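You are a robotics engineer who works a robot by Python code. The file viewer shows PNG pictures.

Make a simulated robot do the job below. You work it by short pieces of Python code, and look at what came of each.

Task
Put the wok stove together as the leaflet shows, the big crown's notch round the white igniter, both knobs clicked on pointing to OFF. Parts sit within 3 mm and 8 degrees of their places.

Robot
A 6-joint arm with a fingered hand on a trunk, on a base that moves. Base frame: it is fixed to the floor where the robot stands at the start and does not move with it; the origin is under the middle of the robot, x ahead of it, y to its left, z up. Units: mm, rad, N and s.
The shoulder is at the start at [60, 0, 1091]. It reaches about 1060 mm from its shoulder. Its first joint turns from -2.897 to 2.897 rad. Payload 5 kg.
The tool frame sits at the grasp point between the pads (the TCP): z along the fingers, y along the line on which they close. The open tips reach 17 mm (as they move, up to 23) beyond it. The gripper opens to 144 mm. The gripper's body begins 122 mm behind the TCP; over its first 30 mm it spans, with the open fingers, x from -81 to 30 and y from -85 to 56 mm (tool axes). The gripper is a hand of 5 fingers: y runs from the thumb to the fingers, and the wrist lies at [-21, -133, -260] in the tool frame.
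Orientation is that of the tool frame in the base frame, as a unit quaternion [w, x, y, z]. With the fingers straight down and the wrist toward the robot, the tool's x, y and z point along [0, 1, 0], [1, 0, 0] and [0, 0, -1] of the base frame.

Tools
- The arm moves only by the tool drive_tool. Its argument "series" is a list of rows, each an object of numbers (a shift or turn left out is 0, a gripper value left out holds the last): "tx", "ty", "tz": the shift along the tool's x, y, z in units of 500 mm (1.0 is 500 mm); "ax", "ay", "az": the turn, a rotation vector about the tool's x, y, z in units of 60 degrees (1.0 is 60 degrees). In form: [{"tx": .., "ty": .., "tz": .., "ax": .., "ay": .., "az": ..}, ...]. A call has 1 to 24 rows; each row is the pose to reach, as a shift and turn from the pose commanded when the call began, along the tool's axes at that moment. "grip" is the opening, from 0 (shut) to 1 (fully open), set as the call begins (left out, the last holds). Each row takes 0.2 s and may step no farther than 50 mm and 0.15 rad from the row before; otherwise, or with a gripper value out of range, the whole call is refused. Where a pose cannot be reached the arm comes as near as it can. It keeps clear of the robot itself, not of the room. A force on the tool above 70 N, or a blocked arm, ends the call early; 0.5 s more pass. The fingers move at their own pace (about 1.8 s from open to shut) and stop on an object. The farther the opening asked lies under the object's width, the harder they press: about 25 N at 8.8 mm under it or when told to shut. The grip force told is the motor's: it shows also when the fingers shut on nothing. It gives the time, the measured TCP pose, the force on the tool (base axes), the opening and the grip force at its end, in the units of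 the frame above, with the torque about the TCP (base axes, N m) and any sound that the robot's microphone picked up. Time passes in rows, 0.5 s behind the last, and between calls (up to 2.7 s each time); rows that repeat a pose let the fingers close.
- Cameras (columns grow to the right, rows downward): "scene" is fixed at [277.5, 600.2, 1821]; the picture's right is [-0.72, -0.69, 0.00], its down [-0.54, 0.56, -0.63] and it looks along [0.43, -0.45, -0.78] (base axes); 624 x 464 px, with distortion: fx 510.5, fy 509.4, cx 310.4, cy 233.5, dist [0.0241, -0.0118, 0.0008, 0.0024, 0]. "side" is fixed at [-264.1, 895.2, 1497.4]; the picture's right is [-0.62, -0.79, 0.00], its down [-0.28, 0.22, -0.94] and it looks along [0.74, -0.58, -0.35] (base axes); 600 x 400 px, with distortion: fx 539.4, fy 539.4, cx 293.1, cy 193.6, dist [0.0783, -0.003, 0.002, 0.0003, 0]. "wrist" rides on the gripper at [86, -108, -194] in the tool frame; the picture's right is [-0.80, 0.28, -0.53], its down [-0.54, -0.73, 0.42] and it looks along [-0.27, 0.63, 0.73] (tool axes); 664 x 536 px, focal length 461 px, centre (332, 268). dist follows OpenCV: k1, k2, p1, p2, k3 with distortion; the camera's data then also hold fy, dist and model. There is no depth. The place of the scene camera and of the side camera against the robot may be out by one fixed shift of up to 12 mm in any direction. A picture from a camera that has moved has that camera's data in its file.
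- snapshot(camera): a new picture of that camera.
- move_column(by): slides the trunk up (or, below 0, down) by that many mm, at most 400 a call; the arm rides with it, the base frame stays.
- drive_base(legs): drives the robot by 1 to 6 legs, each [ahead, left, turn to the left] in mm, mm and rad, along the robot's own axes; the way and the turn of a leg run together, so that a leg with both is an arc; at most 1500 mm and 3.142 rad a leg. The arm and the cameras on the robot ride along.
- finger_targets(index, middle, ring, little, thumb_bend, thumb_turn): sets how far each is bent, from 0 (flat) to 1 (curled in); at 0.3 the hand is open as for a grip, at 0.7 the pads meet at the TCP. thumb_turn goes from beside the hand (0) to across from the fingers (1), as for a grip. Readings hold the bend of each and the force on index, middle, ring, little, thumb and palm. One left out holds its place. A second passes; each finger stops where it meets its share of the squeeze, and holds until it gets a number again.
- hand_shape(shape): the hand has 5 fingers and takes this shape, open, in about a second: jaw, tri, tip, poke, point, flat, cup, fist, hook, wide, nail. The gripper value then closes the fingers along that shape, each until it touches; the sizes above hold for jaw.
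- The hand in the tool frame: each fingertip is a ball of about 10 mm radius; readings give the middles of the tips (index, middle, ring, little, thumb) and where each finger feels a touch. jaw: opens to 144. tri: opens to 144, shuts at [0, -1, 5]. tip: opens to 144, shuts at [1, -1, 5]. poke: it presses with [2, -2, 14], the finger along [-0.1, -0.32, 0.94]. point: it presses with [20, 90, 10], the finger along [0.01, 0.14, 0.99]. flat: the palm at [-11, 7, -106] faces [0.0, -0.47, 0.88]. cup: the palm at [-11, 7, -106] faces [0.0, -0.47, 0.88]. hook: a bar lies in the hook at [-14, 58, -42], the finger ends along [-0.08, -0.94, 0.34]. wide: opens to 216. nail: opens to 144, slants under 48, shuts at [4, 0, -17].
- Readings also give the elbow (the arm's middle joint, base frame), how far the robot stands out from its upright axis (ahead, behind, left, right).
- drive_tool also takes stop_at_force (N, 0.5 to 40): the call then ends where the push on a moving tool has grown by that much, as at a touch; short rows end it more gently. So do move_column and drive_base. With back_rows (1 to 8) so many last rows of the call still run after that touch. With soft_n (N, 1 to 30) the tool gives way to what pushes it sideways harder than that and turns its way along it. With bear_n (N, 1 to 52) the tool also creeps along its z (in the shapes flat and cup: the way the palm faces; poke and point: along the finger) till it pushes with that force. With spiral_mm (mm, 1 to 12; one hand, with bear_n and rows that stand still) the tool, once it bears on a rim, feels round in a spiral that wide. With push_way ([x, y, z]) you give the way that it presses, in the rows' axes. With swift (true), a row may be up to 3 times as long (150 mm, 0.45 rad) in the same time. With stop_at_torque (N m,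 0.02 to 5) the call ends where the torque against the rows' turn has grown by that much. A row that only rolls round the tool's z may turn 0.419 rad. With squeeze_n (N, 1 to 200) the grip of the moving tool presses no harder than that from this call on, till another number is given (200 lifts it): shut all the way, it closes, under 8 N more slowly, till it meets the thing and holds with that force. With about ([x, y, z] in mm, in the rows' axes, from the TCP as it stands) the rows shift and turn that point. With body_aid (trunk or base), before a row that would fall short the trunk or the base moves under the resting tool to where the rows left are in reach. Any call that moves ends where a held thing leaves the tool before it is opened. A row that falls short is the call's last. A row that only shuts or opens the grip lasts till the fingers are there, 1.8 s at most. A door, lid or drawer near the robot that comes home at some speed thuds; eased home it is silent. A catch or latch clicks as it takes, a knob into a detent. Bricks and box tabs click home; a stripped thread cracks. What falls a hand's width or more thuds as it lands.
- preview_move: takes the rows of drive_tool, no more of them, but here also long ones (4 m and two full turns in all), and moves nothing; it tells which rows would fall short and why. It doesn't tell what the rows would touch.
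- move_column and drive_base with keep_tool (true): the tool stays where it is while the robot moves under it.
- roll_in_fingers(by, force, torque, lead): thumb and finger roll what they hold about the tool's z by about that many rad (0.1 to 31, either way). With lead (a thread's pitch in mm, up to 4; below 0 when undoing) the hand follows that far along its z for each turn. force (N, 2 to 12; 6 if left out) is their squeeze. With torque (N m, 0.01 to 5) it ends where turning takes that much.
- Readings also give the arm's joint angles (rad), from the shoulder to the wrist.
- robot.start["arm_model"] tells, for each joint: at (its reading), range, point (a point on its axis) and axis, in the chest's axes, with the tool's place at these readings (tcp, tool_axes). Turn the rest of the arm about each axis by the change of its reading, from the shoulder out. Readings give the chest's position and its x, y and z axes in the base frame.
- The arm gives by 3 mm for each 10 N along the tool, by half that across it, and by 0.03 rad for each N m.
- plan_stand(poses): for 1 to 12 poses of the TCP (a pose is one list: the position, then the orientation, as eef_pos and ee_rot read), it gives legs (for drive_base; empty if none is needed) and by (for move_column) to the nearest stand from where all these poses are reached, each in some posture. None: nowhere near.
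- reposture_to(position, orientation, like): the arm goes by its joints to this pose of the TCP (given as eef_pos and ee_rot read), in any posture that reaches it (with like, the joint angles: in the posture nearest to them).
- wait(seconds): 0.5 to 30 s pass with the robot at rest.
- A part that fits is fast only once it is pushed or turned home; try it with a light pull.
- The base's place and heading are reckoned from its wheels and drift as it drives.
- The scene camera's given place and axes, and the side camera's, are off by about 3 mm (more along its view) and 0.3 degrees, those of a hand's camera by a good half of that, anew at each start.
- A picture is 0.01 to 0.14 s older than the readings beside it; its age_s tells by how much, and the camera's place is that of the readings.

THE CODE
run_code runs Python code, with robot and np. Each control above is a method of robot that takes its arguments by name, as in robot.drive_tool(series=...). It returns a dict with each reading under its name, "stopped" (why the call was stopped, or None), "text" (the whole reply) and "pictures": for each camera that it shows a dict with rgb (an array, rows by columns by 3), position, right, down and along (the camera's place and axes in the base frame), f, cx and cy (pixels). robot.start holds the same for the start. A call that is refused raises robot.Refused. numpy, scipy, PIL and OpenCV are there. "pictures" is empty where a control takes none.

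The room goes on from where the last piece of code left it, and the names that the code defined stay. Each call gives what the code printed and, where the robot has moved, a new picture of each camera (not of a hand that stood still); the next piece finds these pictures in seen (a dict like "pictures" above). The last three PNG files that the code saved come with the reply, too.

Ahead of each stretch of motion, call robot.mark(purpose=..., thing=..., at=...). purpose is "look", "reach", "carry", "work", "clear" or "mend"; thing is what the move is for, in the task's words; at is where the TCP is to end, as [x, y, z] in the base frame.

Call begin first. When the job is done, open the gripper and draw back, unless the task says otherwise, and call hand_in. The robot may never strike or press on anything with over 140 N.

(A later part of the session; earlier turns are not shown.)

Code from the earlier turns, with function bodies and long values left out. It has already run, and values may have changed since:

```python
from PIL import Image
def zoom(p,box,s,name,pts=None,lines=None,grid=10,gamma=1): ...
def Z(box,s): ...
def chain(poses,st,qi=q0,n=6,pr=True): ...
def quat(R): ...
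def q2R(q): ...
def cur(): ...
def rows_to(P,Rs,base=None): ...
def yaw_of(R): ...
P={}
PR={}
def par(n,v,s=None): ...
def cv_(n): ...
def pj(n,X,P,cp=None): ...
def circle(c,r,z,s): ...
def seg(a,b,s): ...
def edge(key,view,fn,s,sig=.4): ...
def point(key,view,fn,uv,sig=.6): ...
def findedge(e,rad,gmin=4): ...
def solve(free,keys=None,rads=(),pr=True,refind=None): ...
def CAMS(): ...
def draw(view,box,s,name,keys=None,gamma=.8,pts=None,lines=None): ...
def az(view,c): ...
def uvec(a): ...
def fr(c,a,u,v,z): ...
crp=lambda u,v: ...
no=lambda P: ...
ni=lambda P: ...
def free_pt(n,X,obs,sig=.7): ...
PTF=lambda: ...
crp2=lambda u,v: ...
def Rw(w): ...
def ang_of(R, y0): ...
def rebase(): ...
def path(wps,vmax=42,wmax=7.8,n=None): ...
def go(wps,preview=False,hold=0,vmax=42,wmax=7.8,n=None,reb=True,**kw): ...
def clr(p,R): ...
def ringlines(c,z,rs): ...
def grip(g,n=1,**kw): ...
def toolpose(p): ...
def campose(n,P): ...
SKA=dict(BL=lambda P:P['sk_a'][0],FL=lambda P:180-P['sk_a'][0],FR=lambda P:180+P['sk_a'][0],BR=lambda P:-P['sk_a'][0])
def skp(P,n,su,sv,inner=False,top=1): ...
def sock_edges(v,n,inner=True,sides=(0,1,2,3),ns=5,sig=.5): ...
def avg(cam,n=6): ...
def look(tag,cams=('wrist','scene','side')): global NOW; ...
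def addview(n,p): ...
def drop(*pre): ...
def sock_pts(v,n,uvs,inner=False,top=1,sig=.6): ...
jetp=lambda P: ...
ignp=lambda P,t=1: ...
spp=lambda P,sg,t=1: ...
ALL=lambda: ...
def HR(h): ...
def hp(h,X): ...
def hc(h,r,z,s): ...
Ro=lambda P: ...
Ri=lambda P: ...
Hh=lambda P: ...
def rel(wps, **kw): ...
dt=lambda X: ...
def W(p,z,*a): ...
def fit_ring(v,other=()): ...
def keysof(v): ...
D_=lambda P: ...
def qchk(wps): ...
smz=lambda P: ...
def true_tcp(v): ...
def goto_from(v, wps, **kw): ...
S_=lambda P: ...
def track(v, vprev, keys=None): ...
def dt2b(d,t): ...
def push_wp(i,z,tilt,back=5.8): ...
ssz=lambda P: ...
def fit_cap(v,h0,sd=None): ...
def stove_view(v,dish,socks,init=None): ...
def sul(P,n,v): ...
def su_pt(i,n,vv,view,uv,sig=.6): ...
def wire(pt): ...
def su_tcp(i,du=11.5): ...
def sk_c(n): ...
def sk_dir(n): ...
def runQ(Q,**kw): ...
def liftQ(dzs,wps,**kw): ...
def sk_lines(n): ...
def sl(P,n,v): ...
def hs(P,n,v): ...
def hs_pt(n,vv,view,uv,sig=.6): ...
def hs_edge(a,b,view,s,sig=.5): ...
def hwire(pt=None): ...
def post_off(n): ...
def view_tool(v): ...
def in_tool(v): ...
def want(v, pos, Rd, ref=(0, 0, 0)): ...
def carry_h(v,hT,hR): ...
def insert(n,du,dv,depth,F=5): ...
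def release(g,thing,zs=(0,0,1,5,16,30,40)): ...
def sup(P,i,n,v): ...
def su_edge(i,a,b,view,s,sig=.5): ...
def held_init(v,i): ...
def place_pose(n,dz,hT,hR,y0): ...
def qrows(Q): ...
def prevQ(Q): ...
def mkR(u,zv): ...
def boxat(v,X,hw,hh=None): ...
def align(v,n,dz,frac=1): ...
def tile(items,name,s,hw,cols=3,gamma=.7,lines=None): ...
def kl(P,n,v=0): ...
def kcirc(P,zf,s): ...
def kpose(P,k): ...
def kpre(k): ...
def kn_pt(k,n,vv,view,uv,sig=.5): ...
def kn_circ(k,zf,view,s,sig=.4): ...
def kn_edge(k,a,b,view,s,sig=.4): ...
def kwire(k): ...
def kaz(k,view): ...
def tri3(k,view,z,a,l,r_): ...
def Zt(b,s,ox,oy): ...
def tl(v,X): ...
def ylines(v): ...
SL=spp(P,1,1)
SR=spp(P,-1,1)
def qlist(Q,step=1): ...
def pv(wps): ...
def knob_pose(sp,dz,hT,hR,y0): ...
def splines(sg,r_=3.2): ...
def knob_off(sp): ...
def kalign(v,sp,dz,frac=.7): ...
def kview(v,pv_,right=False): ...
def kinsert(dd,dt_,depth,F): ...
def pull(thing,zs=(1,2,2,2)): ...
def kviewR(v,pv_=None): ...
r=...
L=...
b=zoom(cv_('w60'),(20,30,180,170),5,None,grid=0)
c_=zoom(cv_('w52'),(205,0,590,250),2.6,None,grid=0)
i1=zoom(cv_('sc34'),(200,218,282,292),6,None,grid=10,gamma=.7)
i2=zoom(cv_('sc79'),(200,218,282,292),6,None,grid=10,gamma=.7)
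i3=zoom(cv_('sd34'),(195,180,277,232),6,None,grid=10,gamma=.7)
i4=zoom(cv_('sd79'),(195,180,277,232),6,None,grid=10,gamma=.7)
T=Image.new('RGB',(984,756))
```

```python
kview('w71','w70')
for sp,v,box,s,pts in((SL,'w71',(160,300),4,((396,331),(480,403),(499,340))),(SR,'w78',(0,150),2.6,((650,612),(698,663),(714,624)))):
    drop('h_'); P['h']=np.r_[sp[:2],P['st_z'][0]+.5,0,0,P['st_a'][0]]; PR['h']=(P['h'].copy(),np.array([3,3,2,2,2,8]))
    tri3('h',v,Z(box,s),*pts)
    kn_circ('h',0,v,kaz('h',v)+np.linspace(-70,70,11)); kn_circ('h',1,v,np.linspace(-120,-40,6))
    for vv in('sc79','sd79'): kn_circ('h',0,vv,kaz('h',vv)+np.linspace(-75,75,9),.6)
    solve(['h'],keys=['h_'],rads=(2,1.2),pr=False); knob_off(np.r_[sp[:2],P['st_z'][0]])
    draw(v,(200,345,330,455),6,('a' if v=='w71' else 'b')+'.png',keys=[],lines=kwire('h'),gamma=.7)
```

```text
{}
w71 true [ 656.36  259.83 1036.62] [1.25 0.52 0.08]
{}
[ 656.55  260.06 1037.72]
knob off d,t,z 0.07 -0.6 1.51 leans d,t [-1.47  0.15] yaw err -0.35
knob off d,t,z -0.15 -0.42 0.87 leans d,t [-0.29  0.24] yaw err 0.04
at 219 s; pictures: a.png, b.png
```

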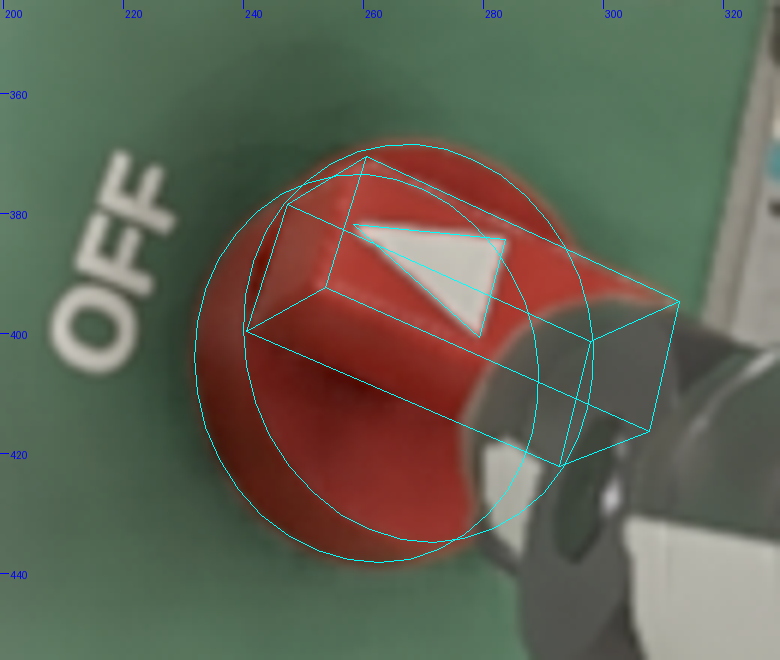

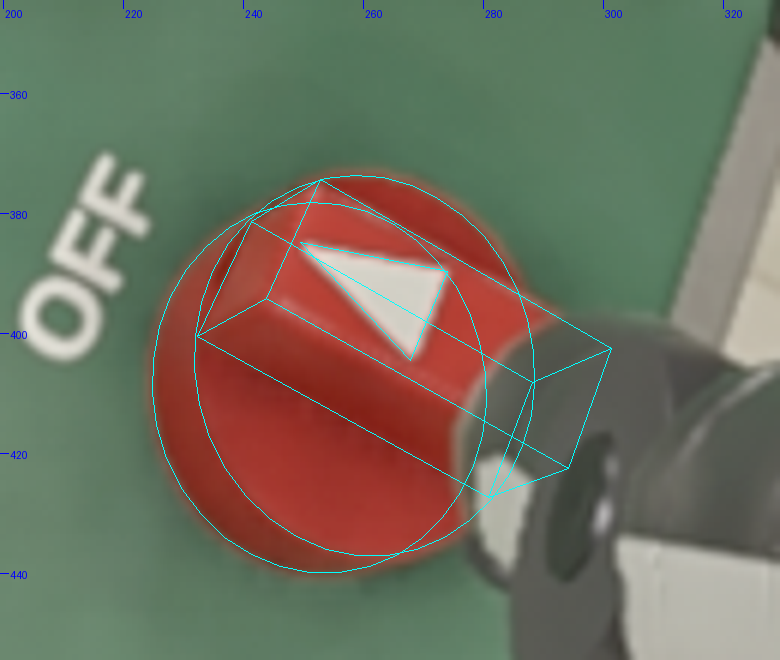

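Request:
hand_in()

```text
Handed in.
```

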